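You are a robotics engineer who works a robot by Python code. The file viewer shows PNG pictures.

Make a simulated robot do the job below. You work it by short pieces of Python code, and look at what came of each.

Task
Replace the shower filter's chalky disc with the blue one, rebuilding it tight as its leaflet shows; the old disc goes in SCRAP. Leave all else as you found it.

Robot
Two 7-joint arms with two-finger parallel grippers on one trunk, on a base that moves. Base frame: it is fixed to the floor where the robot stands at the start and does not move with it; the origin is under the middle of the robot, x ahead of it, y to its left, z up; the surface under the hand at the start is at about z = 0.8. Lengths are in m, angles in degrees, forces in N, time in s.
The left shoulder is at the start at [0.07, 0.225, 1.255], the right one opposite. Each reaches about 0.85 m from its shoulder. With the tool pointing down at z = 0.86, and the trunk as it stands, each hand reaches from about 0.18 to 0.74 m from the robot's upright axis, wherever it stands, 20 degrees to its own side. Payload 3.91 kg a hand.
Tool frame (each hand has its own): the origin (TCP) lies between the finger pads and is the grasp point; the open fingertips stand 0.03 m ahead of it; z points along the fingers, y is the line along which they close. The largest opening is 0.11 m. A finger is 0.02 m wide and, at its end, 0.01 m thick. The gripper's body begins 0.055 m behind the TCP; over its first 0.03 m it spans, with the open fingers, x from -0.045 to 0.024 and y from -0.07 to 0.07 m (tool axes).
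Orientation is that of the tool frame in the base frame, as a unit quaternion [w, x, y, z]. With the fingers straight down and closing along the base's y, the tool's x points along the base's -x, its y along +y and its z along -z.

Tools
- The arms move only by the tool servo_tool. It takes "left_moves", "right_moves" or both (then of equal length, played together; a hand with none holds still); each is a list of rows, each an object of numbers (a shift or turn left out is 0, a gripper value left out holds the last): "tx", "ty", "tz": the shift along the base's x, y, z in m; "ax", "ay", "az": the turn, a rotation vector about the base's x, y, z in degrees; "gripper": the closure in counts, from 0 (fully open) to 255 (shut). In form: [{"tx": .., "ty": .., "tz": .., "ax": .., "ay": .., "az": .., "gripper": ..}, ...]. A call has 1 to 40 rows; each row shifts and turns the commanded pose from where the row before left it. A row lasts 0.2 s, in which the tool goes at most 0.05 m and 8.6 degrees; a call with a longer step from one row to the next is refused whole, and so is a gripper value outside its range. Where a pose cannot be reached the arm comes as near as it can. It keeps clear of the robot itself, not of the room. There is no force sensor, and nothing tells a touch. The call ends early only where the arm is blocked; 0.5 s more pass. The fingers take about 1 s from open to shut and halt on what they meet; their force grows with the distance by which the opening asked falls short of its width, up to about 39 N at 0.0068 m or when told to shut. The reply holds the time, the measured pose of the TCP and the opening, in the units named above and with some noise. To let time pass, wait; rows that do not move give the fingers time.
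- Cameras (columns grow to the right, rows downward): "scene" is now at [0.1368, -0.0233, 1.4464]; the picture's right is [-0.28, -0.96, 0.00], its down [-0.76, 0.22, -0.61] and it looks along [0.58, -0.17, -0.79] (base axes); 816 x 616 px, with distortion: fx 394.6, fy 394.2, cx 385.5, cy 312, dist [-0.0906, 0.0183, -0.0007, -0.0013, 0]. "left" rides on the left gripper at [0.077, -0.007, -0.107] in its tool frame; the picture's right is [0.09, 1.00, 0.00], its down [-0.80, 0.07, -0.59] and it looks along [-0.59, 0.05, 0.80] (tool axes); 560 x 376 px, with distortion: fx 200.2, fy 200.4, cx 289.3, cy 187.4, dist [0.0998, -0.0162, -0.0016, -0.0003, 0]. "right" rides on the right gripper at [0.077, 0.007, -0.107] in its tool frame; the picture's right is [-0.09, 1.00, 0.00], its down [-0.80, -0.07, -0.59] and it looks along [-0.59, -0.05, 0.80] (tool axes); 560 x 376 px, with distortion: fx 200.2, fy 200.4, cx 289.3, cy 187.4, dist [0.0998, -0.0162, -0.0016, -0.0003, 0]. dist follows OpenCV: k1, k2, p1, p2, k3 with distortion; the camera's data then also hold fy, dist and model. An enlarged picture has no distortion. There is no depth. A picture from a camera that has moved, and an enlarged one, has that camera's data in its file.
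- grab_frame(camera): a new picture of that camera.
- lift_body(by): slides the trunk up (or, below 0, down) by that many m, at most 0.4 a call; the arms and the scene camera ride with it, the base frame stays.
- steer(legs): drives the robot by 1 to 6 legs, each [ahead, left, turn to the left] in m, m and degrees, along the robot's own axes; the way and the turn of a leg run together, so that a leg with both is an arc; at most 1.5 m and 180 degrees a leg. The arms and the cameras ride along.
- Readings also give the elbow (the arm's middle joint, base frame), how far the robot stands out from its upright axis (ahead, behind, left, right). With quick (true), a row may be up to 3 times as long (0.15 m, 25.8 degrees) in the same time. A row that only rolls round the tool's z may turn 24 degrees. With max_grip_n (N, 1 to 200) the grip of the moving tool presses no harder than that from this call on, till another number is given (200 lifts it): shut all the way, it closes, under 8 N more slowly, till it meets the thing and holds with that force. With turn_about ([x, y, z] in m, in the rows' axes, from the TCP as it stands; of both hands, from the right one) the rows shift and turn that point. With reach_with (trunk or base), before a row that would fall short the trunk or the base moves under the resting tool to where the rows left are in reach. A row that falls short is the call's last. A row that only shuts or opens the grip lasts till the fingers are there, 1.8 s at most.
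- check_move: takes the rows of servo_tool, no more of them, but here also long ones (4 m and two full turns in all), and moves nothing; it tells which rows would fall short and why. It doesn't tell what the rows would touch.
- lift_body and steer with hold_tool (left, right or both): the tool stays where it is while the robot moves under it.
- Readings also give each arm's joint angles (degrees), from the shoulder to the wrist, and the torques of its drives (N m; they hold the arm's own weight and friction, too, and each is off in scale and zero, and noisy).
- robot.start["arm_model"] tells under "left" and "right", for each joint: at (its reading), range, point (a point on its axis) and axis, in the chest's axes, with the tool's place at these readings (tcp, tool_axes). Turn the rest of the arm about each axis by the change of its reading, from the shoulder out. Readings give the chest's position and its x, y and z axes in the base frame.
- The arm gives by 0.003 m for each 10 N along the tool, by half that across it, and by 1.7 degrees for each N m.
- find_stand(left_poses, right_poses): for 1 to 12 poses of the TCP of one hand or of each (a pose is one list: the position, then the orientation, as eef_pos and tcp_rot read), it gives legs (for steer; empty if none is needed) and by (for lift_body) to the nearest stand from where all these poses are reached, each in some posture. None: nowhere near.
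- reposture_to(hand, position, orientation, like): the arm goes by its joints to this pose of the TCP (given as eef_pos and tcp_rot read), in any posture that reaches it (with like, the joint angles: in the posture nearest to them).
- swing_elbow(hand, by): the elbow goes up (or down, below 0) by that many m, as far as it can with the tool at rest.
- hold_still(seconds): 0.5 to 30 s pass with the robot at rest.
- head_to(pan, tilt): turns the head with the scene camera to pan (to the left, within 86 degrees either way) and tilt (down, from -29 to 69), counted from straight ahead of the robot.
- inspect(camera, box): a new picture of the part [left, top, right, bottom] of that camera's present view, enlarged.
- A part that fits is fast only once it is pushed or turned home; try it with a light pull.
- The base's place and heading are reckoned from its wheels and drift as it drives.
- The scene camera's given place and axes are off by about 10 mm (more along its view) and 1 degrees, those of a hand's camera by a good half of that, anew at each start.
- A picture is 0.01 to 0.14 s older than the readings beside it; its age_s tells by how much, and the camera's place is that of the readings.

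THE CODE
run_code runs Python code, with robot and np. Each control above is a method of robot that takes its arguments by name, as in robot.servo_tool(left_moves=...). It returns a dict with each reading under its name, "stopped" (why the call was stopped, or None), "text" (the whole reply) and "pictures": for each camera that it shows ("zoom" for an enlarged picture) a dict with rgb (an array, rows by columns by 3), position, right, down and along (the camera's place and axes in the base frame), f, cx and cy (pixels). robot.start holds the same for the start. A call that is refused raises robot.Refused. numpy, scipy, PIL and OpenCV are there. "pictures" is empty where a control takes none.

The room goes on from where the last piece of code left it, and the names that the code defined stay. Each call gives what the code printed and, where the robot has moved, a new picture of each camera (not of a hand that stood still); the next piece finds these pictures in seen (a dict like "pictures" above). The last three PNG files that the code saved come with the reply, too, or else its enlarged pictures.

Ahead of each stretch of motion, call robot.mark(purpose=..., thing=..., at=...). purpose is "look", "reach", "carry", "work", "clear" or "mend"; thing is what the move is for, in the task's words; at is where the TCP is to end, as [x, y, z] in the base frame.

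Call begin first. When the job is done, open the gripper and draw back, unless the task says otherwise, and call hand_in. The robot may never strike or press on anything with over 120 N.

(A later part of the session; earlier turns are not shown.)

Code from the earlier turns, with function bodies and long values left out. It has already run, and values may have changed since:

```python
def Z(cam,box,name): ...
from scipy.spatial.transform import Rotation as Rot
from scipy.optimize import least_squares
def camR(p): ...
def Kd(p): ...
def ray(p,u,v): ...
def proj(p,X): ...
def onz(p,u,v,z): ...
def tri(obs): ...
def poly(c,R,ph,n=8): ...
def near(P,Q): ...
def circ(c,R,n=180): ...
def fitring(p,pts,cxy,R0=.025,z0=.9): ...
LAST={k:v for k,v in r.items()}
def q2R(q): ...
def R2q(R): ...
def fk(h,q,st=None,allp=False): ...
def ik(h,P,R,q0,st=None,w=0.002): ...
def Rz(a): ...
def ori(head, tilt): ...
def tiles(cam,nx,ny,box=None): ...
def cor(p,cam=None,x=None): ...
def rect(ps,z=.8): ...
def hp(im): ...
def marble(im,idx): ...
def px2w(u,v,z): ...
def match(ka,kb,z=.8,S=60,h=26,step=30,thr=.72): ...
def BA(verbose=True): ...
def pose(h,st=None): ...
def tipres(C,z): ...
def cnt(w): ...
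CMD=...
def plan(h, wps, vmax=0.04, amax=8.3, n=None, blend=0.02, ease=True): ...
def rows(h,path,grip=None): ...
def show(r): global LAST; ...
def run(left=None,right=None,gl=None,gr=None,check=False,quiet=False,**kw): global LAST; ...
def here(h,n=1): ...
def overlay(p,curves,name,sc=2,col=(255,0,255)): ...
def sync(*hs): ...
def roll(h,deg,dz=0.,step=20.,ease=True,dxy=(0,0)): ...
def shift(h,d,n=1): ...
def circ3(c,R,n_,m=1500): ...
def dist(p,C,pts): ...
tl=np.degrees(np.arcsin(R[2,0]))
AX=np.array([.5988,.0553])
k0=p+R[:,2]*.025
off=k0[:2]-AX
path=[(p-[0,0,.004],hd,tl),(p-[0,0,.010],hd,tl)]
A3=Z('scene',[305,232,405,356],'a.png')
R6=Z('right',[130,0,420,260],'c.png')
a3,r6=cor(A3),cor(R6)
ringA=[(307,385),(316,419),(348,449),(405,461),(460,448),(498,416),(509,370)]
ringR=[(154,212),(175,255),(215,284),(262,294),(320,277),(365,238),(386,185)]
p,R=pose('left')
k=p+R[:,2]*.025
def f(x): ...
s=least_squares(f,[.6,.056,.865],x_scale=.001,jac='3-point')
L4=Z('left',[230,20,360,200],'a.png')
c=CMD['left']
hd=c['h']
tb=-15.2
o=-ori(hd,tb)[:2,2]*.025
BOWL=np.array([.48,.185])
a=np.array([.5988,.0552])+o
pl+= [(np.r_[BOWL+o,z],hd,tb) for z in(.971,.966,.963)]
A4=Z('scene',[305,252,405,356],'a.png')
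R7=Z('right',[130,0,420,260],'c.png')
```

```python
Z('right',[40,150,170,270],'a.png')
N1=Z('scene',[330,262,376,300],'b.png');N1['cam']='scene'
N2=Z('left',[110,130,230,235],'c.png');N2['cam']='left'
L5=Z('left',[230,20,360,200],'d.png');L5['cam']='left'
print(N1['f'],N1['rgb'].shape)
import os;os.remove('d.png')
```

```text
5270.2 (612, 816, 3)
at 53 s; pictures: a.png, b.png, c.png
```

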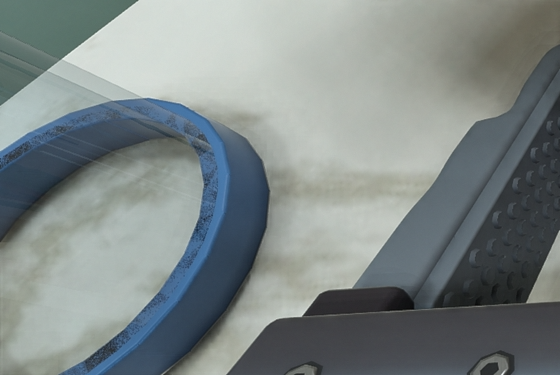

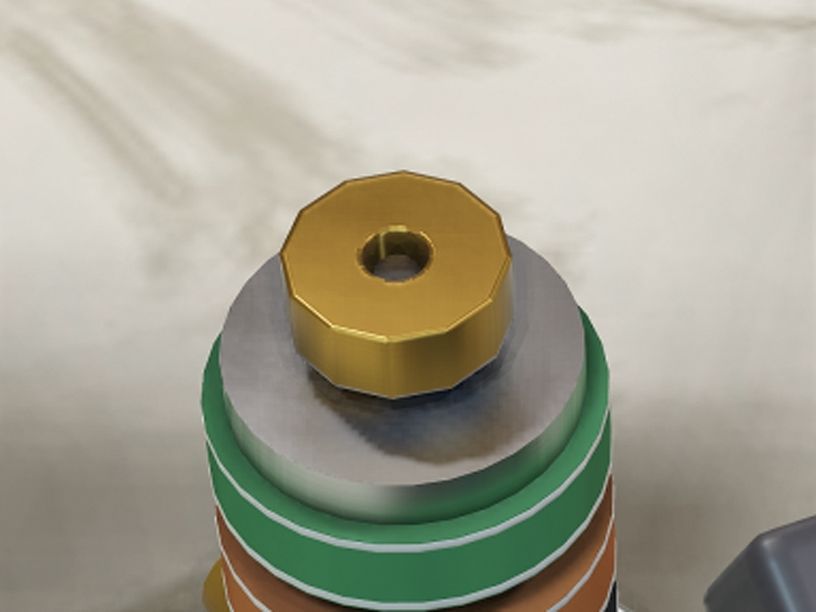

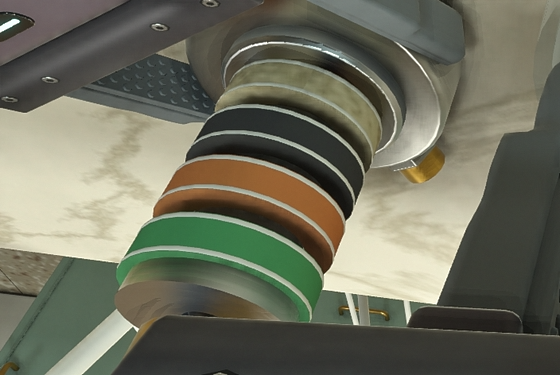

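```python
n1=cor(N1);print(tri([(n1,396,254),(cor(L4),281.5,223.5)]))
nv=np.array([(403,171),(459,183),(499,214),(511,259),(494,305),(449,336),(389,343),(333,331),(293,299),(282,253),(302,209),(345,181)],float)
Xn=tri([(n1,396,254),(cor(L4),281.5,223.5)])[0]
W=np.array([onz(n1,u,v,Xn[2]) for u,v in nv]);c=W.mean(0);d=W-c
ang=np.degrees(np.arctan2(d[:,1],d[:,0]));print(c,np.linalg.norm(d,axis=1).mean(),(ang%30).round(1))
def zon(p,u,v,xy):
    o,d=ray(p,u,v);t=((np.array(xy)-o[:2])@d[:2])/(d[:2]@d[:2]);return (o+t*d)[2]
print('nut bottom',zon(n1,392,399,W[6,:2]),zon(n1,452,391,W[5,:2]))
BOWLGRIP=(pose('left')[0].copy(),CMD['left']['h'],CMD['left']['t'])
robot.mark(purpose='clear',thing='filter bowl',at=[.4735,.1866,.995])
r=run(left=here('left'),gl={0:cnt(.062)},quiet=True)
sync('left');AXN=c[:2].copy()
flat=np.degrees(np.angle(np.exp(1j*np.radians(ang)*12).mean()))/12+15
h0=flat-150 if flat-150>-142 else flat-120
print('flat',flat,'h0',h0)
c0=CMD['left']
pl=plan('left',[(c0['p']+[-.004,0,.034],c0['h'],-12)],vmax=.02)
robot.mark(purpose='reach',thing='brass nut',at=[float(AXN[0]),float(AXN[1]),.97])
r=run(left=pl,quiet=True)
pl=plan('left',[(np.r_[AXN+[-.03,.04],.997],h0+70,0),(np.r_[AXN,.994],h0,0)],amax=8.5,blend=.01)
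print(len(pl));run(left=pl,check=True)
```

```text
(array([0.593 , 0.056 , 0.9587]), [0.0005, 0.0005])
[0.5923 0.0555 0.9587] 0.01483938601736128 [29.7  0.1  0.3 28.7 27.1 28.2 29.1 30.   0.1 28.1 27.  29.1]
nut bottom 0.9480963020074672 0.9482774544529697
flat 13.962519250464064 h0 -136.03748074953594
39
39 every row is in reach
at 55 s; pictures: scene, left
```

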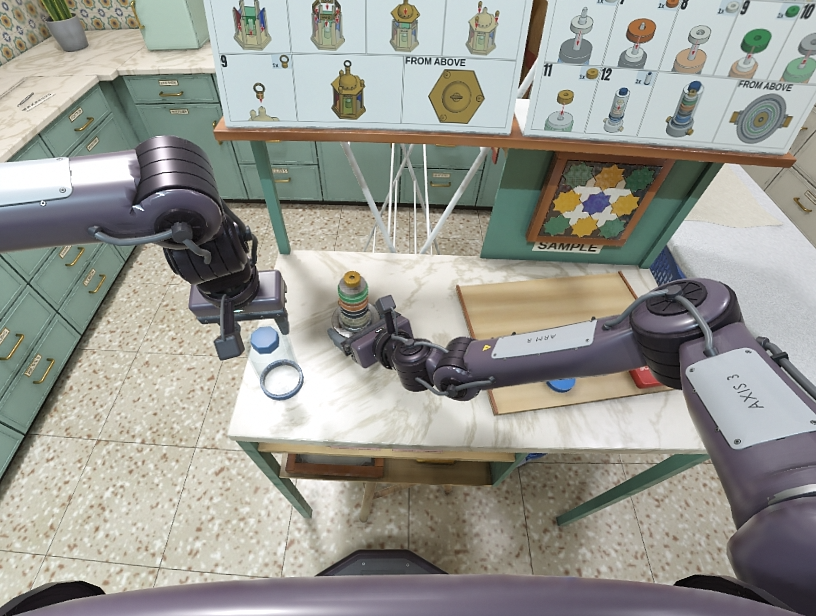

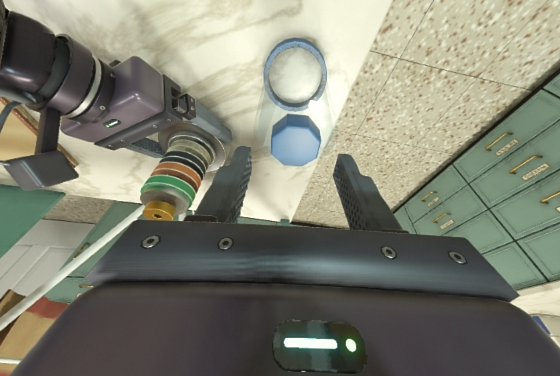

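```python
N3=Z('left',[115,135,225,228],'a.png');N3['cam']='left'
n3=cor(N3)
AXt=np.array([.5982,.0565])
cs=[circ(np.r_[AXt,z],R,90) for z,R in((.9287,.026),(.9162,.026),(.9059,.026),(.8931,.026),(.8827,.026),(.8706,.026),(.8602,.026),(.8478,.026),(.9367,.0235),(.951,.015),(.939,.015))]
overlay(n3,cs,'a.png');overlay(n1,cs,'b.png',sc=1)
```

```text
at 55 s; pictures: a.png, b.png
```

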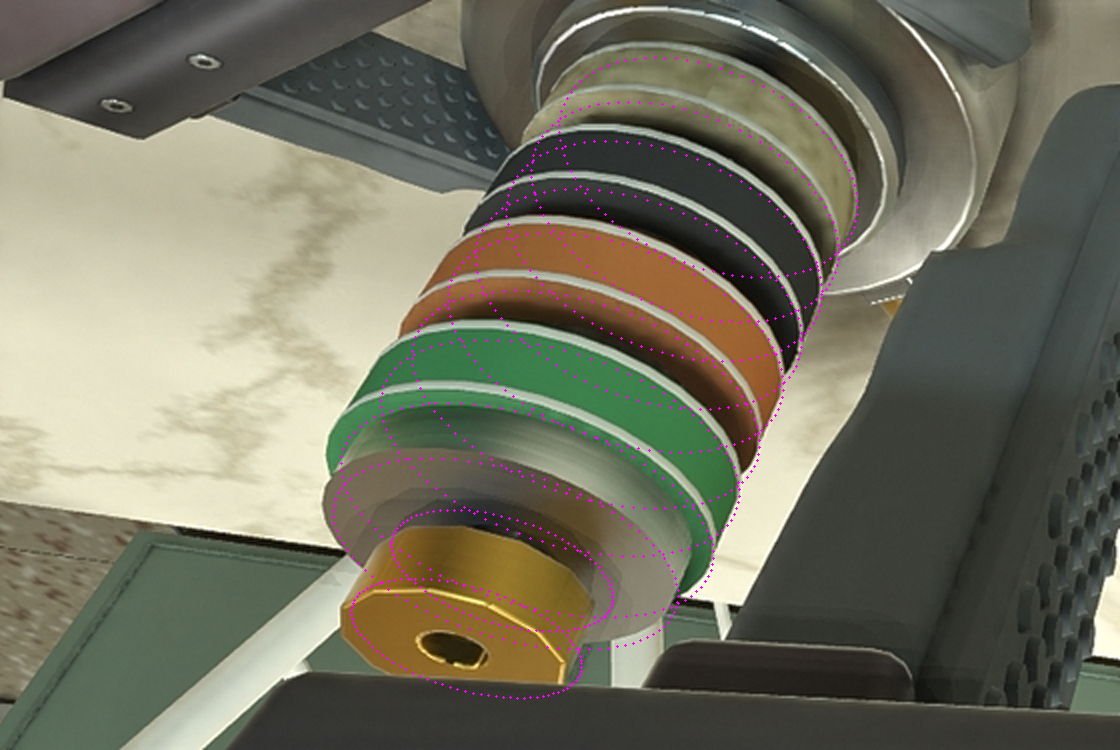

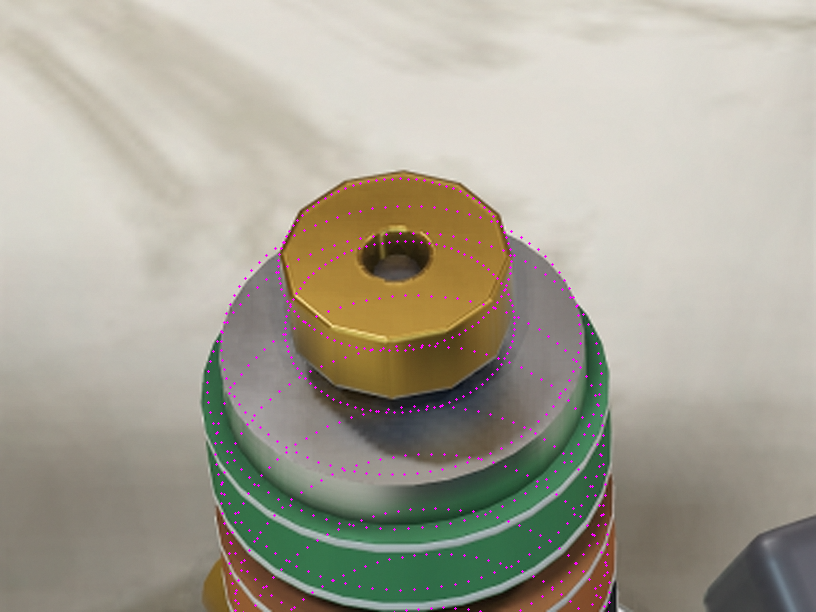

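```python
from scipy.ndimage import map_coordinates
def ridge(p,c,R,span=65,dz=.003):
    o=np.array(p['position']);az=np.arctan2(o[1]-c[1],o[0]-c[0]);g=p['rgb'].min(2).astype('f4');H,W=g.shape;out=[]
    for a in az+np.radians(np.linspace(-span,span,27)):
        zz=np.linspace(-dz,dz,61);X=np.c_[np.full(61,c[0]+R*np.cos(a)),np.full(61,c[1]+R*np.sin(a)),c[2]+zz];uv=proj(p,X)
        if uv.min()<1 or uv[:,0].max()>W-2 or uv[:,1].max()>H-2: continue
        s=map_coordinates(g,[uv[:,1],uv[:,0]],order=1);i=s.argmax()
        base=max(s[:max(i,1)].min(),s[i:].min())
        if i<3 or i>57 or s[i]-base<18: continue
        th=(s[i]+base)/2;lo=i;hi=i
        while lo>0 and s[lo-1]>th: lo-=1
        while hi<60 and s[hi+1]>th: hi+=1
        if hi-lo>22: continue
        out.append((uv[lo]+uv[hi])/2)
    return out
def rayres(p,pts,c,R):
    out=[]
    for u,v in pts:
        o,d=ray(p,u,v);X=o+d*(c[2]-o[2])/d[2];e=X[:2]-c[:2];n=e/np.linalg.norm(e)
        out.append((np.linalg.norm(e)-R)/np.sqrt(1+((n@d[:2])/d[2])**2))
    return np.array(out)
def fitstack(views,xy,zs,R=.0262,it=3,verbose=True,fixR=False,dz=.003):
    x=np.r_[xy,R,zs]
    for _ in range(it):
        obs=[(p,i,ridge(p,np.r_[x[:2],x[3+i]],x[2],dz=dz)) for p in views for i in range(len(zs))]
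        obs=[o for o in obs if len(o[2])>4]
        def f(y): return np.concatenate([rayres(p,pts,np.r_[y[:2],y[3+i]],y[2])/.0003 for p,i,pts in obs]+[(y[3:]-zs)/.01,[(y[2]-R)/(1e-6 if fixR else .01)]])
        s=least_squares(f,x,x_scale=.001,loss='soft_l1');x=s.x
    if verbose: print('xy',x[:2],'R',x[2].round(4),'z',x[3:],'n',[sum(len(o[2]) for o in obs if o[0] is p) for p in views],'med',np.median(np.abs(s.fun)).round(2))
    return x
R8=Z('right',[150,0,400,230],'c.png');R8['cam']='right'
zs=np.array([.9287,.9162,.9059,.8931,.8827,.8706,.8602,.8478])
a4,r8,n2=cor(A4),cor(R8),cor(N2)
for vs in ([n3,r8],[a4,n3,r8,n2],[a4,r8],[n3,a4]): x=fitstack(vs,[.597,.056],zs)
print('nut',tri([(n1,396,254),(n3,226,324)]),tri([(cor(L4),281.5,223.5),(n3,226,324)]))
```

```text
xy [0.5972 0.0555] R 0.0264 z [0.9266 0.9145 0.9038 0.8919 0.8812 0.8692 0.8586 0.8466] n [216, 168] med 0.25
xy [0.5974 0.0559] R 0.0263 z [0.9261 0.9141 0.9033 0.8913 0.8805 0.8685 0.8578 0.8458] n [213, 216, 172, 216] med 0.72
xy [0.5982 0.0565] R 0.027 z [0.9262 0.914  0.9033 0.8912 0.8805 0.8685 0.8578 0.8458] n [215, 166] med 0.21
xy [0.5959 0.0562] R 0.0264 z [0.9279 0.916  0.9053 0.8933 0.8826 0.8707 0.8601 0.8482] n [216, 216] med 0.31
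nut (array([0.597 , 0.0559, 0.9536]), [0.0004, 0.0004]) (array([0.5957, 0.0568, 0.9545]), [0.0006, 0.0006])
at 55 s; pictures: c.png
```

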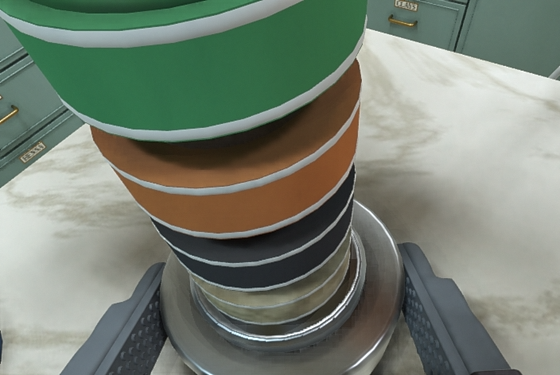

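```python
AX=np.array([.5973,.056]);sync('left')
pl=plan('left',[(np.r_[AX+[-.03,.04],.998],h0+70,0),(np.r_[AX,.994],h0,0)],amax=8.5,blend=.01)
r=run(left=pl,gl={10:cnt(.048)})
N4=Z('left',[245,110,345,200],'a.png');N4['cam']='left'
overlay(cor(N4),[poly(np.r_[AX,.9535],.015,29,12),circ(np.r_[AX,.9535],.0045,30),circ(np.r_[AX,.935],.0235,90)],'a.png')
```

```text
L [0.5962 0.0569 0.9949] err [-1.1  0.9  0.9] [-0.7  0.1 -0.2] w 0.0479 q [113.2, 1.8, -134.6, 67.0, -56.1, 37.7, -158.4] tq [0.14, 0.12, 0.11]
R [0.585  0.0472 0.8284] err [ 0.3  0.2 -1.3] [ 0.1  0.4 -0.1] w 0.0938 q [71.3, 18.4, -126.3, 80.1, 19.1, -30.0, -87.2] tq [2.73, 0.41, -0.1]
 t 63.8 chest z 1.2528
at 64 s; pictures: scene, left, a.png
```

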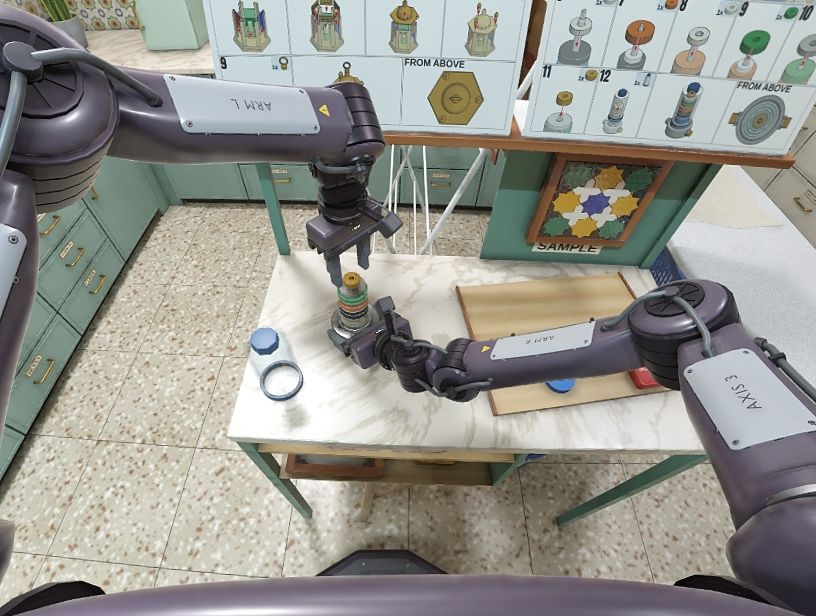

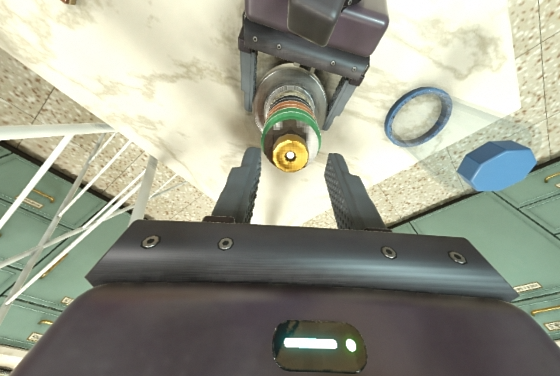

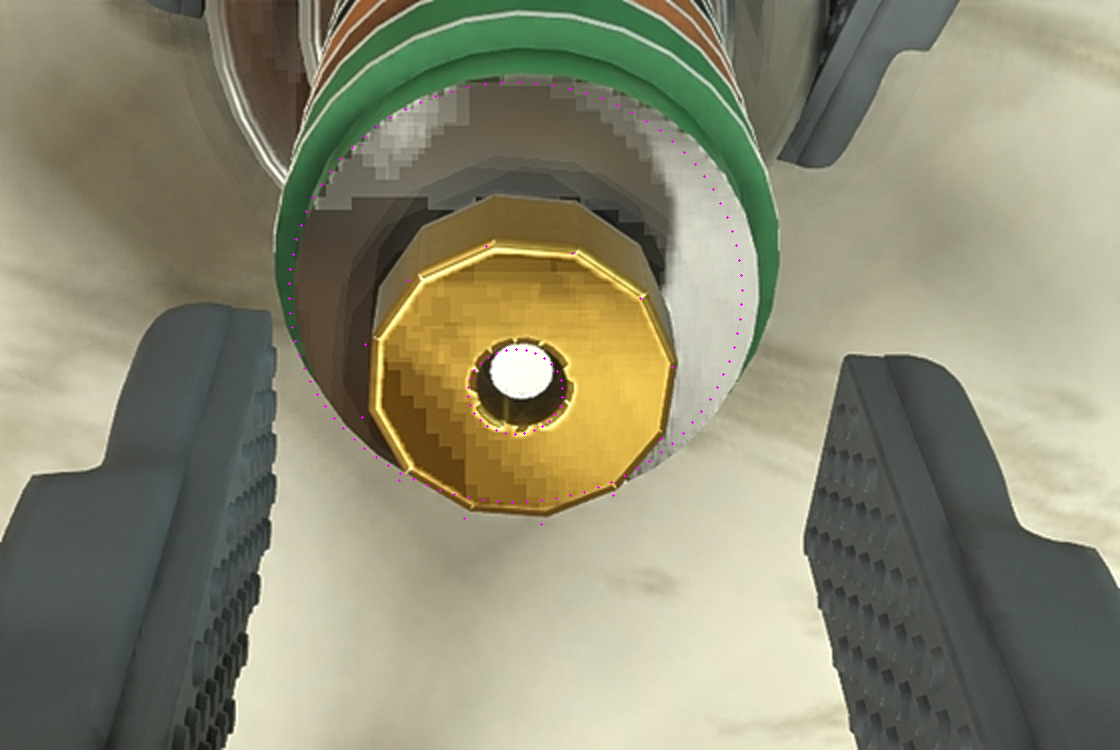

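```python
def rows(h,path,grip=None):
    c=CMD[h];p=c['p'];R=c['R'] if 'R' in c else ori(c['h'],c['t']);out=[]
    for i,(P,hd,t) in enumerate(path):
        R2=ori(hd,t);a=np.degrees(Rot.from_matrix(R2@R.T).as_rotvec());d=P-p
        row={k:round(float(v),6) for k,v in zip(('tx','ty','tz','ax','ay','az'),np.r_[d,a])}
        if grip and i in grip: row['gripper']=grip[i]
        out.append(row);p=P;R=R2
    return out
def syncR(h,k=1.):
    sync(h);c=CMD[h];R0=ori(c['h'],c['t']);e=Rot.from_matrix(pose(h)[1]@R0.T).as_rotvec();c['R']=Rot.from_rotvec(e*k).as_matrix()@R0
print(tri([(cor(N4),261,193),(n3,226,324),(n1,396,254)]))
AX=np.array([.5971,.0563])
syncR('left',.7)
pl=plan('left',[(np.r_[AX,.970],h0,0)],vmax=.012)
r=run(left=pl,quiet=True);show(r)
r=run(left=here('left'),gl={0:255},quiet=True);show(r)
N5=Z('left',[245,125,345,215],'a.png');N5['cam']='left'
robot.mark(purpose='work',thing='brass nut (unscrew)',at=[float(AX[0]),float(AX[1]),.973])
c=CMD['left']
pl=roll('left',24,dz=.0001,step=8)
pl+=[(c['p']+[0,0,.0001+.0019*(i+1)/14],c['h']+24+(300-24)*(i+1)/14,0) for i in range(14)]
r=run(left=pl);print(LAST['left_joint torques'])
N6=Z('left',[245,125,345,215],'b.png');N6['cam']='left'
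N7=Z('scene',[330,262,376,300],'c.png');N7['cam']='scene'
```

```text
(array([0.5965, 0.0559, 0.9539]), [0.0002, 0.0003, 0.0005])
L [0.5954 0.0557 0.9703] err [-1.7 -0.6  0.3] [-0.1 -0.1 -0.2] w 0.0479 q [110.3, 0.8, -135.4, 65.8, -54.6, 35.6, -157.7] tq [-0.07, 0.14, 0.15]
R [0.585  0.0472 0.8284] err [ 0.3  0.2 -1.3] [ 0.1  0.4 -0.1] w 0.0938 q [71.3, 18.4, -126.3, 80.2, 19.2, -29.9, -87.2] tq [2.67, 0.22, -0.08]
 t 65.5 chest z 1.2528
L [0.5963 0.0556 0.9696] err [-0.8 -0.7 -0.4] [-0.1 -0.1 -0.2] w 0.0278 q [110.3, 0.6, -135.5, 65.4, -54.6, 36.0, -157.9] tq [-0.81, 0.27, 0.12]
R [0.5848 0.0474 0.8284] err [ 0.1  0.4 -1.3] [0.1 0.3 0.1] w 0.0938 q [71.4, 18.4, -126.3, 80.2, 19.1, -29.9, -87.2] tq [2.38, 0.05, 0.04]
 t 66.9 chest z 1.2528
L [0.5969 0.0572 0.9701] err [-0.2  0.9 -1.9] [-0.1 -0.2 -0.3] w 0.0272 q [102.1, 5.4, -118.0, 60.1, -71.8, 23.3, 129.4] tq [-0.49, -0.07, 0.14]
R [0.5849 0.0475 0.8284] err [ 0.2  0.5 -1.3] [0.  0.6 0.3] w 0.0938 q [71.8, 18.6, -126.1, 80.8, 18.6, -29.9, -87.1] tq [2.64, -0.13, 0.07]
 t 71.0 chest z 1.2499
[18.99, 3.44, 7.33, -2.86, -0.49, -0.07, 0.14]
at 71 s; pictures: scene, left, a.png, b.png, c.png
```

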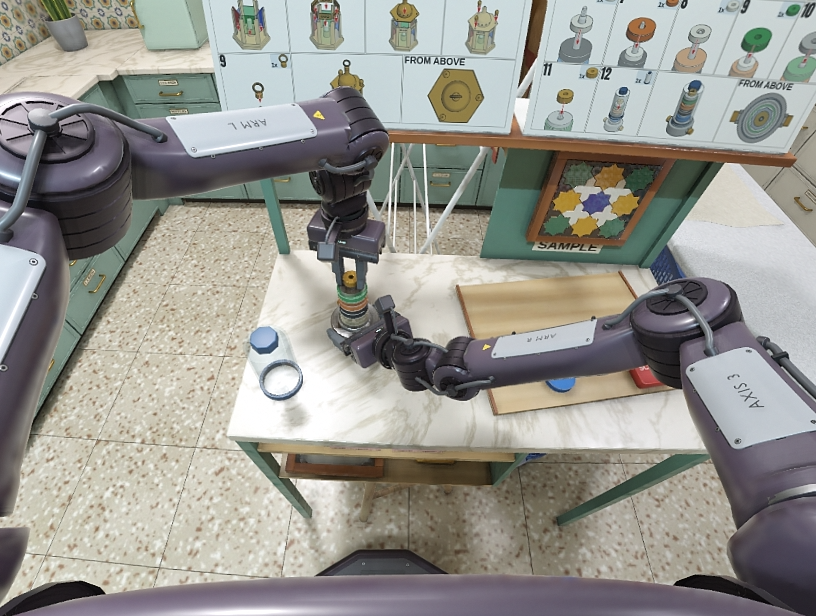

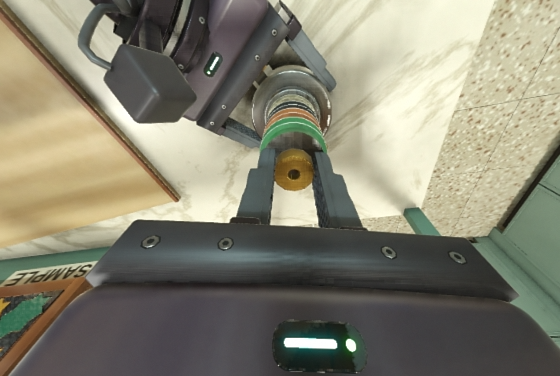

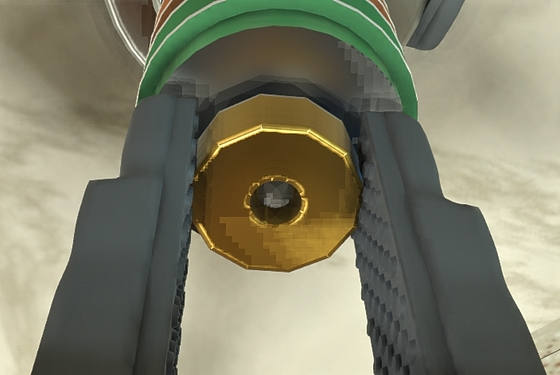

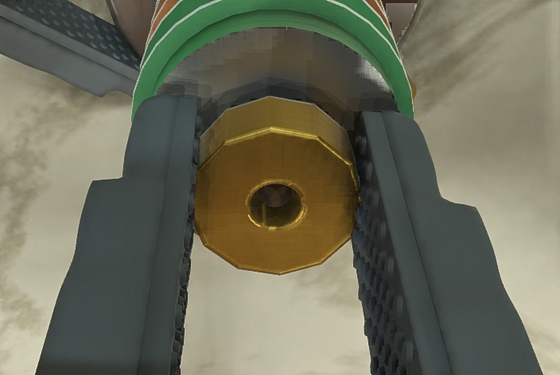

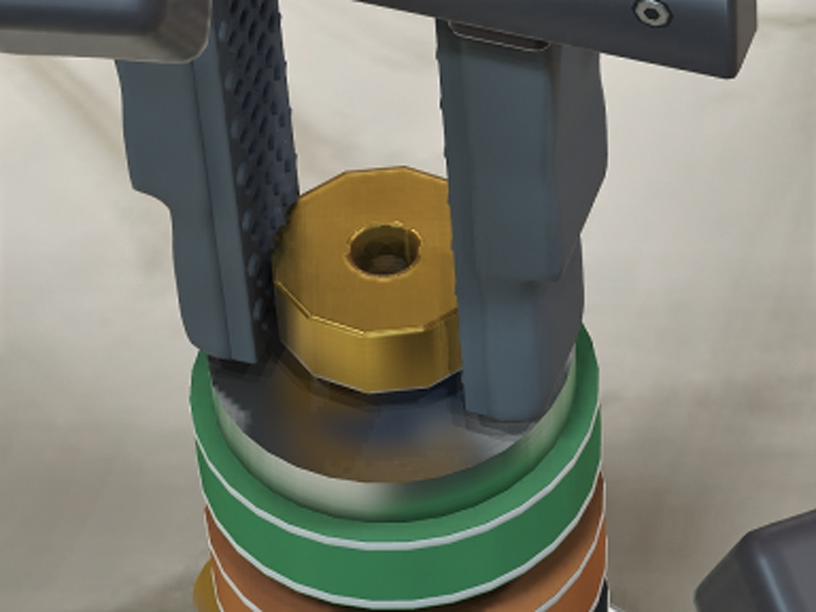

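```python
def nut_off_stroke(zg,deg=330):
    c=CMD['left']
    run(left=[(np.r_[c['p'][:2],c['p'][2]-.0012],c['h'],0)],gl={0:cnt(.042)},quiet=True)
    ez=pose('left')[0][2]-CMD['left']['p'][2]
    run(left=roll('left',h0-CMD['left']['h'],dz=zg-ez-CMD['left']['p'][2],step=23.5),quiet=True)
    r=run(left=here('left'),gl={0:255},quiet=True);p0=pose('left')[0];print('gripped',p0,r['left_grip_width'])
    r=run(left=roll('left',deg,dz=.0035,step=23.5));print('rise',(pose('left')[0][2]-p0[2])*1000,LAST['left_joint torques'])
    return r
r=nut_off_stroke(.9705)
N6=Z('left',[245,125,345,215],'b.png');N6['cam']='left'
N7=Z('scene',[330,262,376,300],'c.png');N7['cam']='scene'
```

```text
gripped [0.5959 0.0557 0.9717] 0.0283
L [0.596  0.0553 0.9724] err [-1.1 -1.  -2.2] [ 0.  -0.2 -0.1] w 0.0283 q [99.3, 5.9, -112.3, 58.1, -76.2, 18.5, 156.6] tq [-0.89, 0.34, 0.19]
R [0.5838 0.047  0.8284] err [-0.9 -0.  -1.3] [-0.   0.4  0.3] w 0.0938 q [71.6, 18.5, -126.3, 80.5, 19.0, -29.9, -87.2] tq [2.71, -0.31, -0.01]
 t 79.4 chest z 1.2518
rise 0.7000000000000339 [18.71, 3.08, 8.24, -1.32, -0.89, 0.34, 0.19]
at 79 s; pictures: scene, left, b.png, c.png
```

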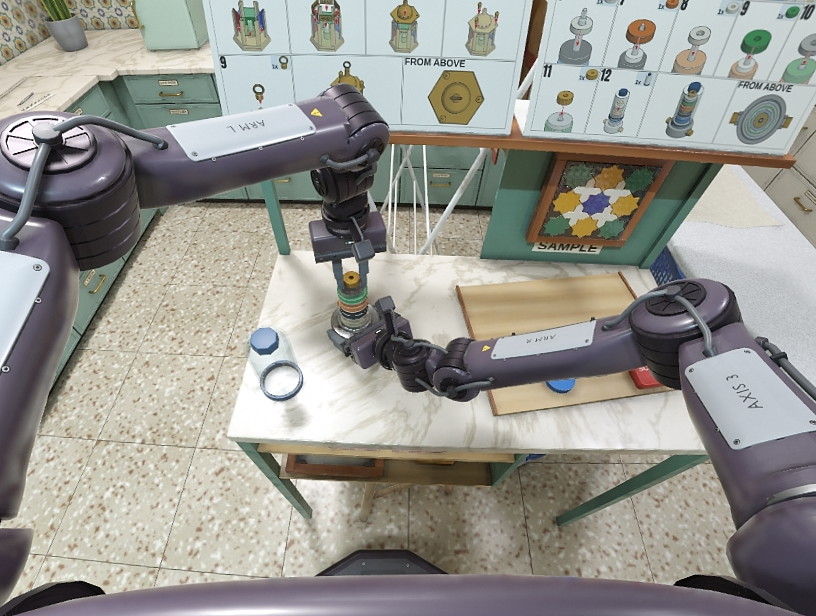

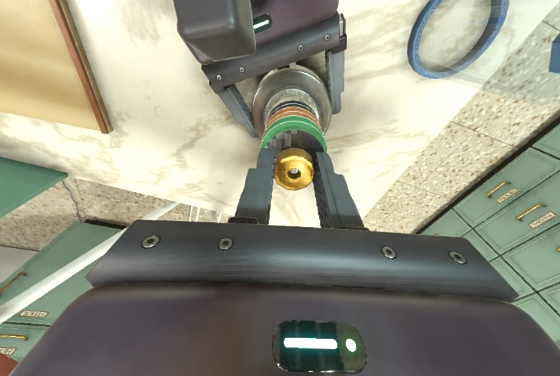

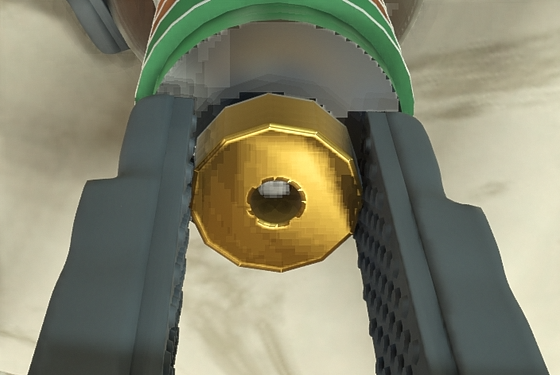

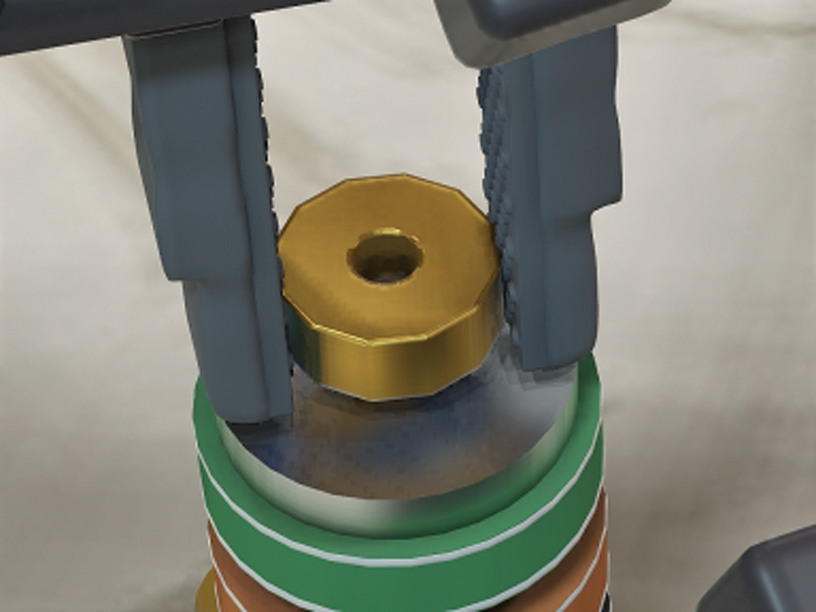

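```python
r=nut_off_stroke(.9712)
N6=Z('left',[245,125,345,215],'b.png');N6['cam']='left'
N7=Z('scene',[330,262,376,300],'c.png');N7['cam']='scene'
```

```text
gripped [0.5956 0.0561 0.9717] 0.0271
L [0.5946 0.055  0.9717] err [-2.5 -1.3 -4.1] [ 0.2 -0.3 -0.2] w 0.0268 q [99.9, 6.0, -113.2, 59.0, -75.4, 19.1, 157.4] tq [-0.91, 0.39, 0.16]
R [0.5838 0.047  0.8285] err [-0.9 -0.  -1.2] [0.  0.5 0.2] w 0.0938 q [71.6, 18.6, -126.3, 80.6, 19.1, -30.0, -87.3] tq [2.6, -0.3, 0.06]
 t 88.1 chest z 1.2517
rise 0.0 [19.24, 3.24, 8.91, -1.18, -0.91, 0.39, 0.16]
at 88 s; pictures: scene, b.png, c.png
```

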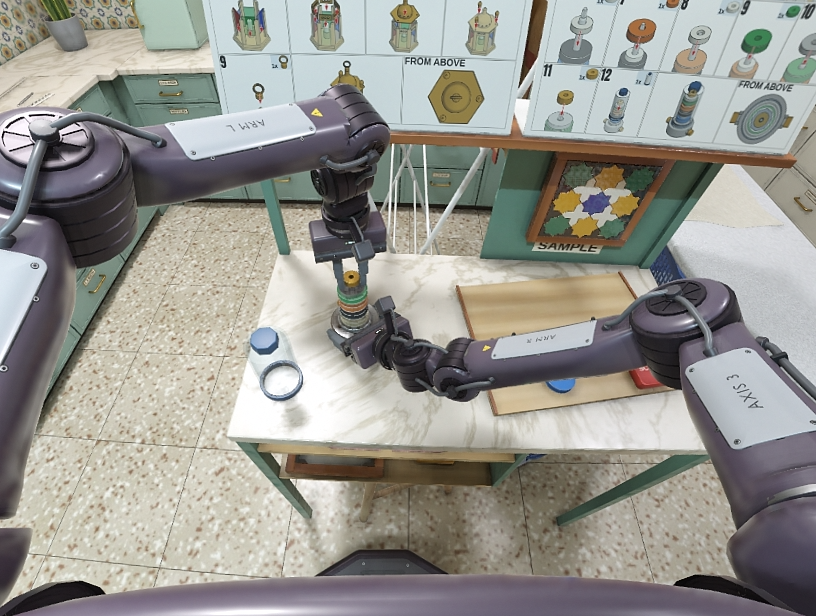

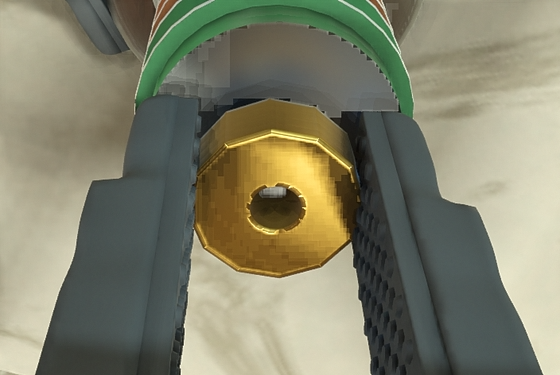

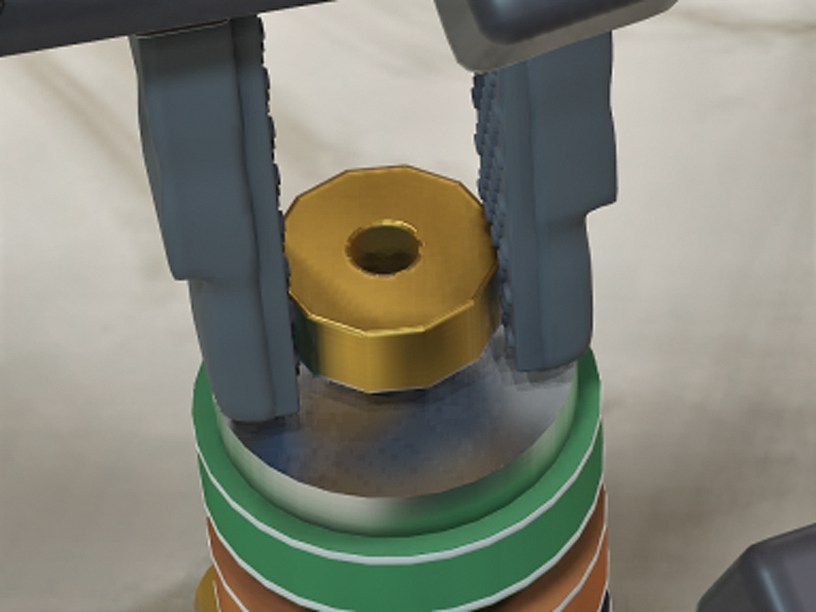

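```python
c=CMD['left']
r=run(left=[(c['p']-[0,0,.0012],c['h'],0)],gl={0:cnt(.042)});print(LAST['left_joint torques'])
N8=Z('left',[245,115,345,205],'a.png');N8['cam']='left'
N9=Z('scene',[330,262,376,300],'b.png');N9['cam']='scene'
R9=Z('right',[150,0,400,230],'c.png');R9['cam']='right'
x=fitstack([cor(R9),cor(N9),cor(N8)],AX,np.array([.9266,.9145,.9038,.8919,.8812,.8692,.8586,.8466]),R=.0264,fixR=True)
```

```text
L [0.595  0.0561 0.9731] err [-2.1 -0.2 -1.5] [ 0.1  0.2 -0.2] w 0.0421 q [99.8, 5.3, -113.5, 57.6, -75.9, 20.1, 156.6] tq [-0.17, 0.17, 0.07]
R [0.5839 0.047  0.8284] err [-0.8 -0.  -1.3] [0.1 0.5 0.2] w 0.0938 q [71.6, 18.5, -126.2, 80.4, 18.8, -29.8, -87.0] tq [3.01, -0.31, -0.08]
 t 89.0 chest z 1.2513
[17.72, 2.1, 7.37, -2.01, -0.17, 0.17, 0.07]
xy [0.5979 0.0564] R 0.0264 z [0.9257 0.9137 0.9028 0.8905 0.8796 0.8674 0.8565 0.8444] n [174, 48, 14] med 0.46
at 89 s; pictures: scene, left, a.png, b.png, c.png
```

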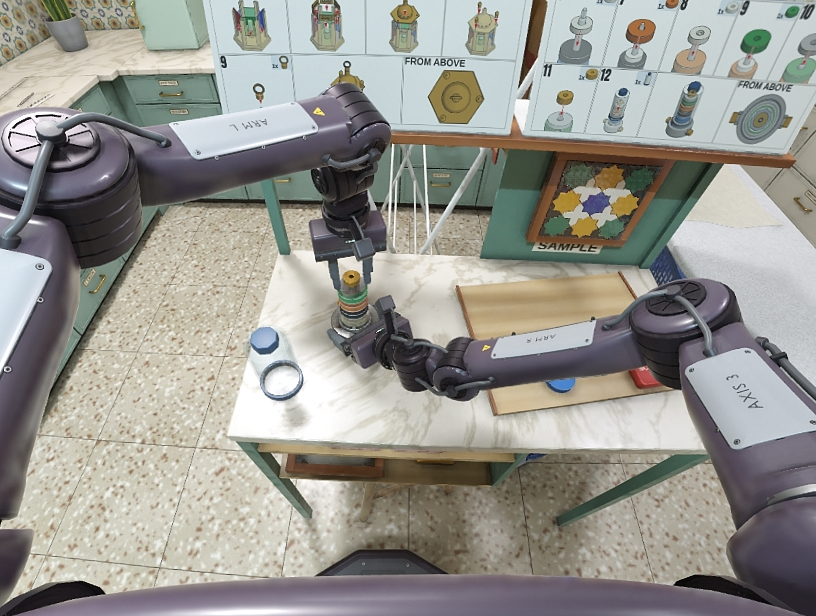

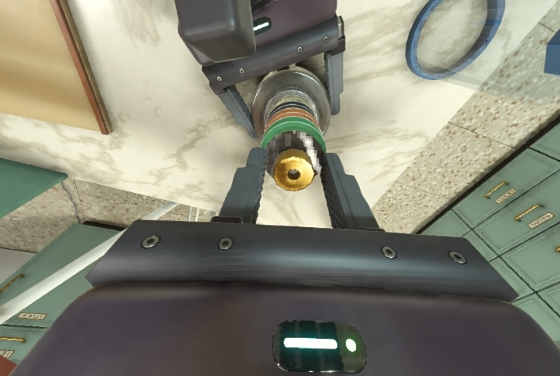

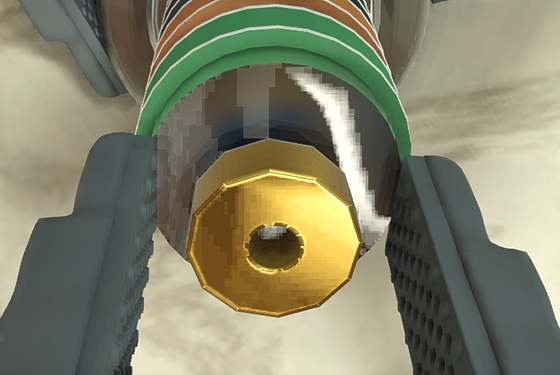

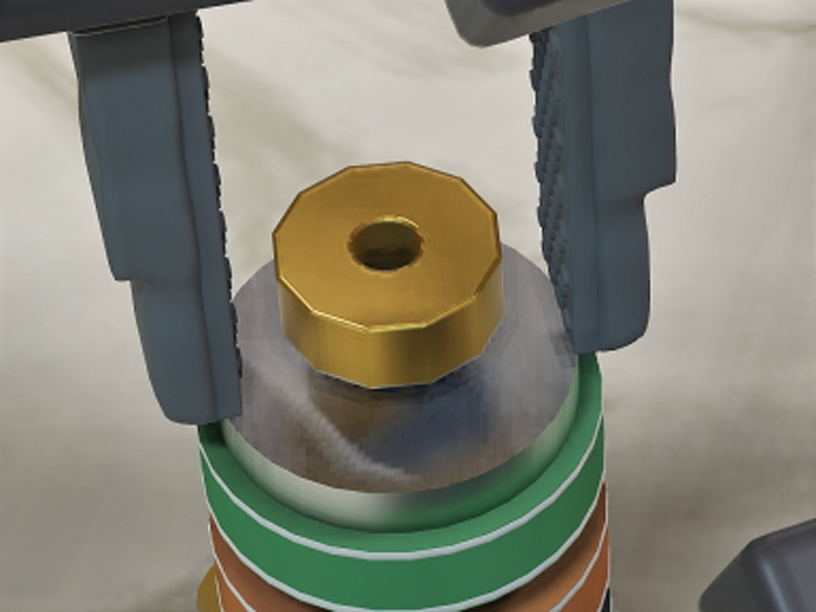

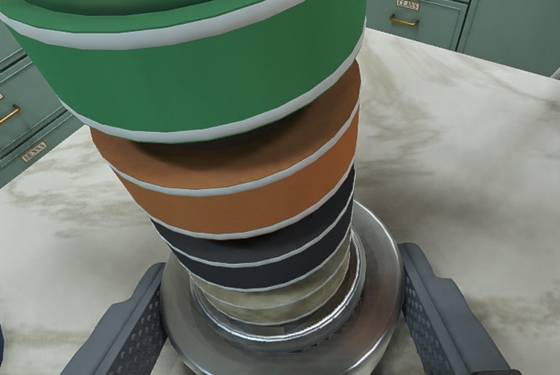

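```python
def nut_off_stroke(zg,deg=330,opened=False,xy=None):
    c=CMD['left']
    if not opened: run(left=[(np.r_[c['p'][:2],c['p'][2]-.0015],c['h'],0)],gl={0:cnt(.042)},quiet=True)
    sync('left');c=CMD['left'];xy=AX if xy is None else xy
    run(left=roll('left',h0-c['h'],dz=zg-c['p'][2],dxy=(xy-c['p'][:2])*.7,step=23.5),quiet=True)
    r=run(left=here('left'),gl={0:255},quiet=True);p0=pose('left')[0];print('gripped',p0,r['left_grip_width'])
    r=run(left=roll('left',deg,dz=.004,step=23.5));print('rise',(pose('left')[0][2]-p0[2])*1000,LAST['left_joint torques'])
    return r
AX=np.array([.5962,.0562])
r=nut_off_stroke(.9735,opened=True)
N6=Z('left',[245,125,345,215],'b.png');N6['cam']='left'
N7=Z('scene',[330,262,376,300],'c.png');N7['cam']='scene'
```

```text
gripped [0.5971 0.0562 0.9736] 0.0288
L [0.5968 0.0562 0.9744] err [ 1.   0.  -3.1] [-0.1 -0.1 -0.1] w 0.0288 q [100.3, 5.6, -113.8, 58.2, -75.3, 20.2, 157.1] tq [-0.78, 0.22, 0.12]
R [0.5839 0.047  0.8285] err [-0.8 -0.  -1.2] [-0.   0.4  0.3] w 0.0938 q [71.7, 18.6, -126.2, 80.7, 19.0, -30.0, -87.2] tq [2.46, -0.28, 0.08]
 t 97.3 chest z 1.2507
rise 0.8000000000000229 [19.57, 3.81, 8.38, -1.71, -0.78, 0.22, 0.12]
at 97 s; pictures: scene, left, b.png, c.png
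```

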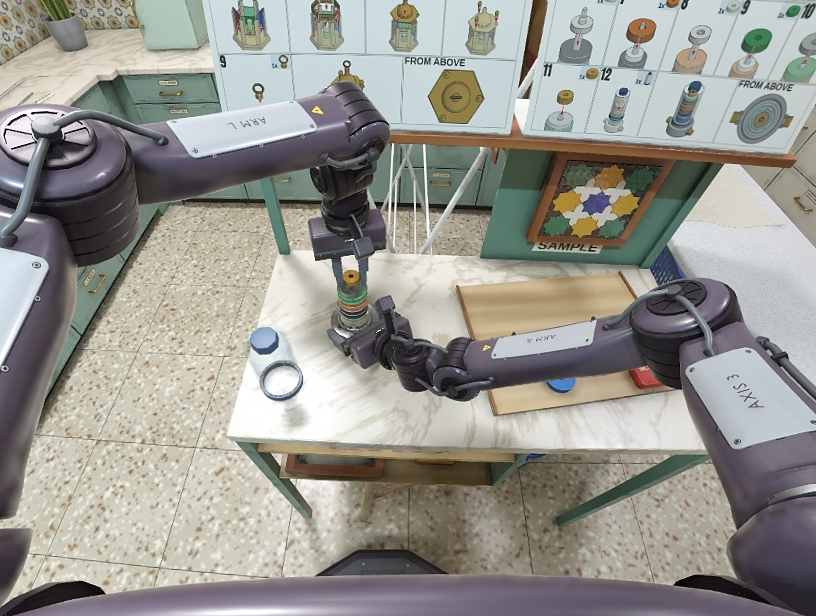

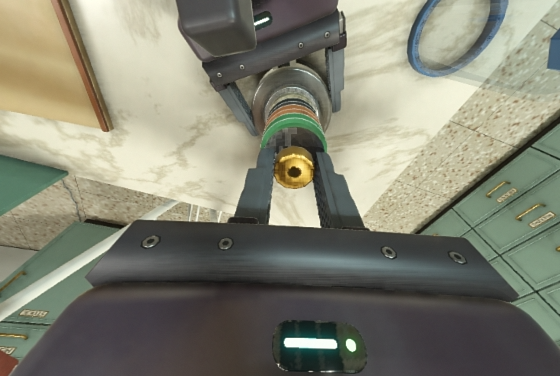

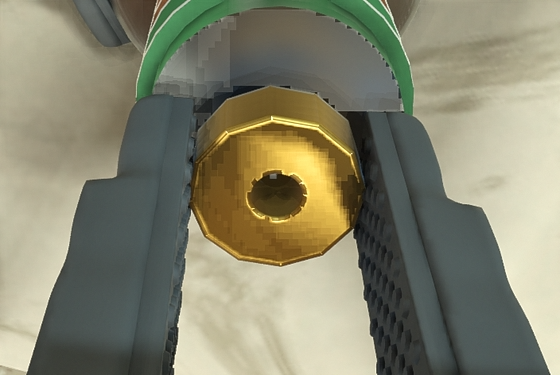

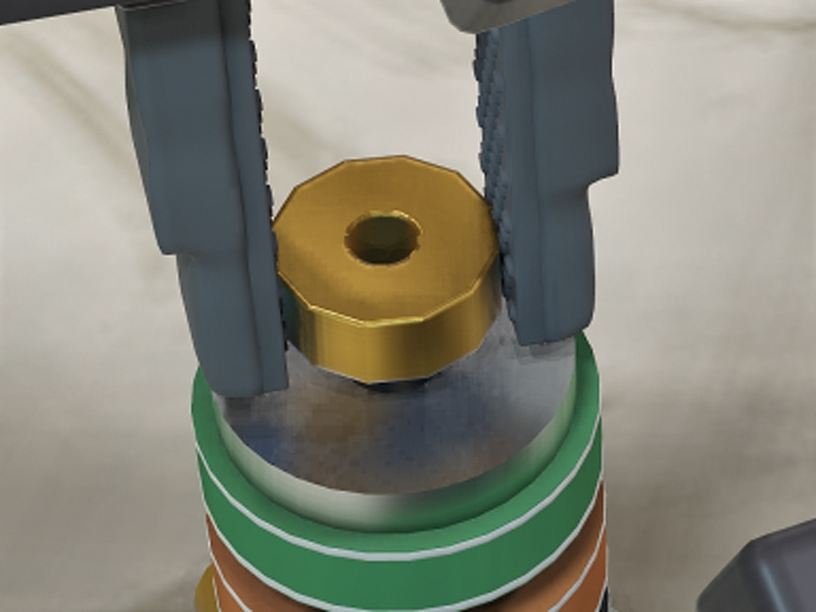

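```python
def nut_off_stroke(zg,deg=330,xy=None):
    c=CMD['left']
    run(left=[(np.r_[c['p'][:2],c['p'][2]-.002],c['h'],0)],gl={0:cnt(.042)},quiet=True)
    sync('left');c=CMD['left'];xy=AX if xy is None else xy
    run(left=roll('left',h0-c['h'],dz=zg-c['p'][2],dxy=(xy-c['p'][:2])*.7,step=23.5),quiet=True)
    r=run(left=here('left'),gl={0:255},quiet=True);p0=pose('left')[0];print('gripped',p0,r['left_grip_width'])
    r=run(left=roll('left',deg,dz=.004,step=23.5),quiet=True);rise=(pose('left')[0][2]-p0[2])*1000;print('rise',round(rise,1),pose('left')[0],LAST['left_joint torques'])
    return rise
AX=np.array([.5965,.0562]);TOT=1290
for zg in (.9742,.9753):
    rise=nut_off_stroke(zg);TOT+=330
    if rise>2.2: break
print(TOT);show(LAST)
N6=Z('left',[245,125,345,215],'b.png');N6['cam']='left'
N7=Z('scene',[330,262,376,300],'c.png');N7['cam']='scene'
```

```text
gripped [0.598  0.0553 0.9743] 0.0283
rise 5.1 [0.5964 0.0563 0.9794] [18.03, 3.04, 8.18, -1.29, 0.08, 0.08, 0.09]
1620
L [0.5964 0.0563 0.9794] err [-0.1  0.2  1.2] [ 0.   0.  -0.1] w 0.0283 q [99.8, 5.6, -111.9, 57.1, -77.2, 19.3, 155.8] tq [0.08, 0.08, 0.09]
R [0.5839 0.047  0.8284] err [-0.8 -0.  -1.3] [0.1 0.4 0.1] w 0.0938 q [71.7, 18.6, -126.1, 80.6, 18.9, -30.0, -87.1] tq [2.68, 0.0, 0.03]
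 t 106.2 chest z 1.2501
at 106 s; pictures: scene, left, b.png, c.png
```

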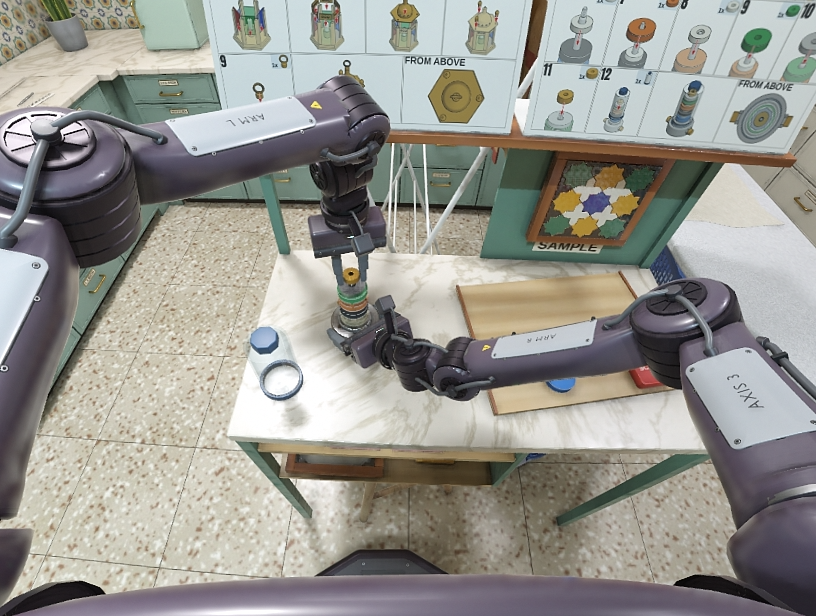

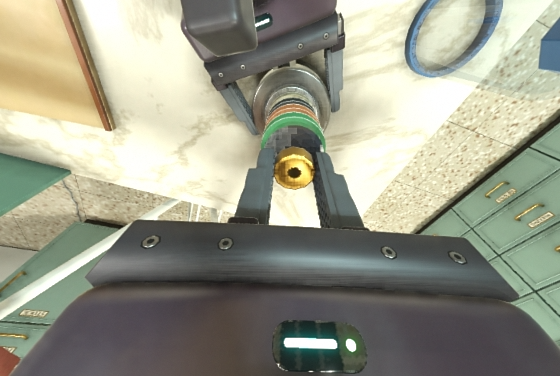

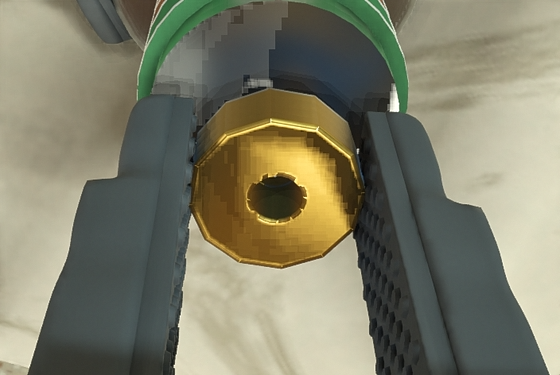

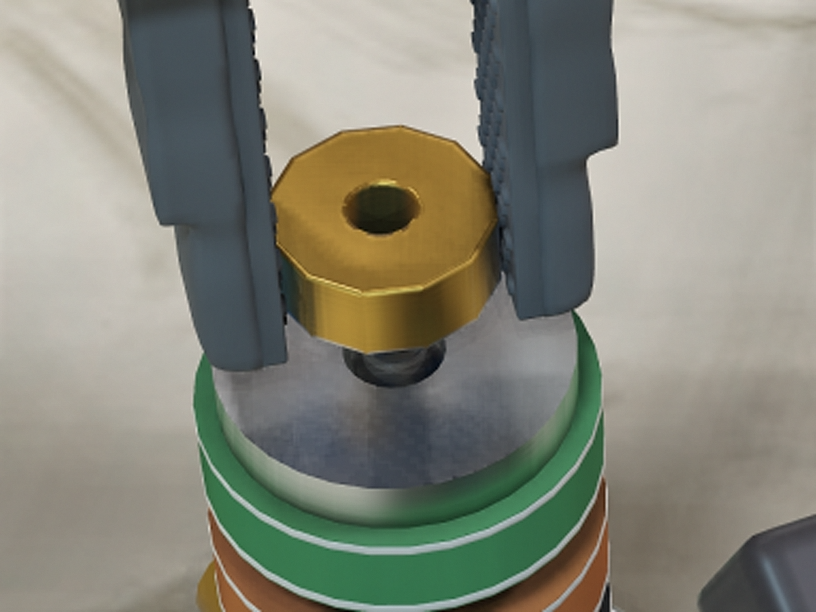

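```python
sync('left');c=CMD['left'];NUT=np.array([.645,.178]);hn=c['h']
pl=plan('left',[(np.r_[c['p'][:2],.998],hn,0),(np.r_[NUT,.99],hn-4,0),(np.r_[NUT,.842],hn-4,0)],vmax=.03,blend=.012)
pl+=[(np.r_[NUT,z],hn-4,0) for z in(.835,.832)]
run(left=pl,check=True)
robot.mark(purpose='carry',thing='brass nut',at=[float(NUT[0]),float(NUT[1]),.83])
r=run(left=pl)
T1=Z('scene',[330,262,376,300],'a.png');T1['cam']='scene'
T2=Z('left',[245,125,345,215],'b.png');T2['cam']='left'
Z('scene',[262,285,322,330],'c.png')
```

```text
13 every row is in reach
L [0.6471 0.1769 0.831 ] err [ 2.1 -1.1 -1. ] [-0.1 -0.  -0.1] w 0.0283 q [81.9, 2.3, -129.8, 27.0, -60.9, 30.2, 135.5] tq [-0.19, 0.23, 0.15]
R [0.5839 0.047  0.8284] err [-0.8 -0.  -1.3] [-0.   0.6  0.2] w 0.0938 q [71.5, 18.5, -126.2, 80.4, 18.9, -29.9, -87.0] tq [2.67, 0.32, -0.04]
 t 109.2 chest z 1.2516
at 109 s; pictures: scene, left, a.png, b.png, c.png
```

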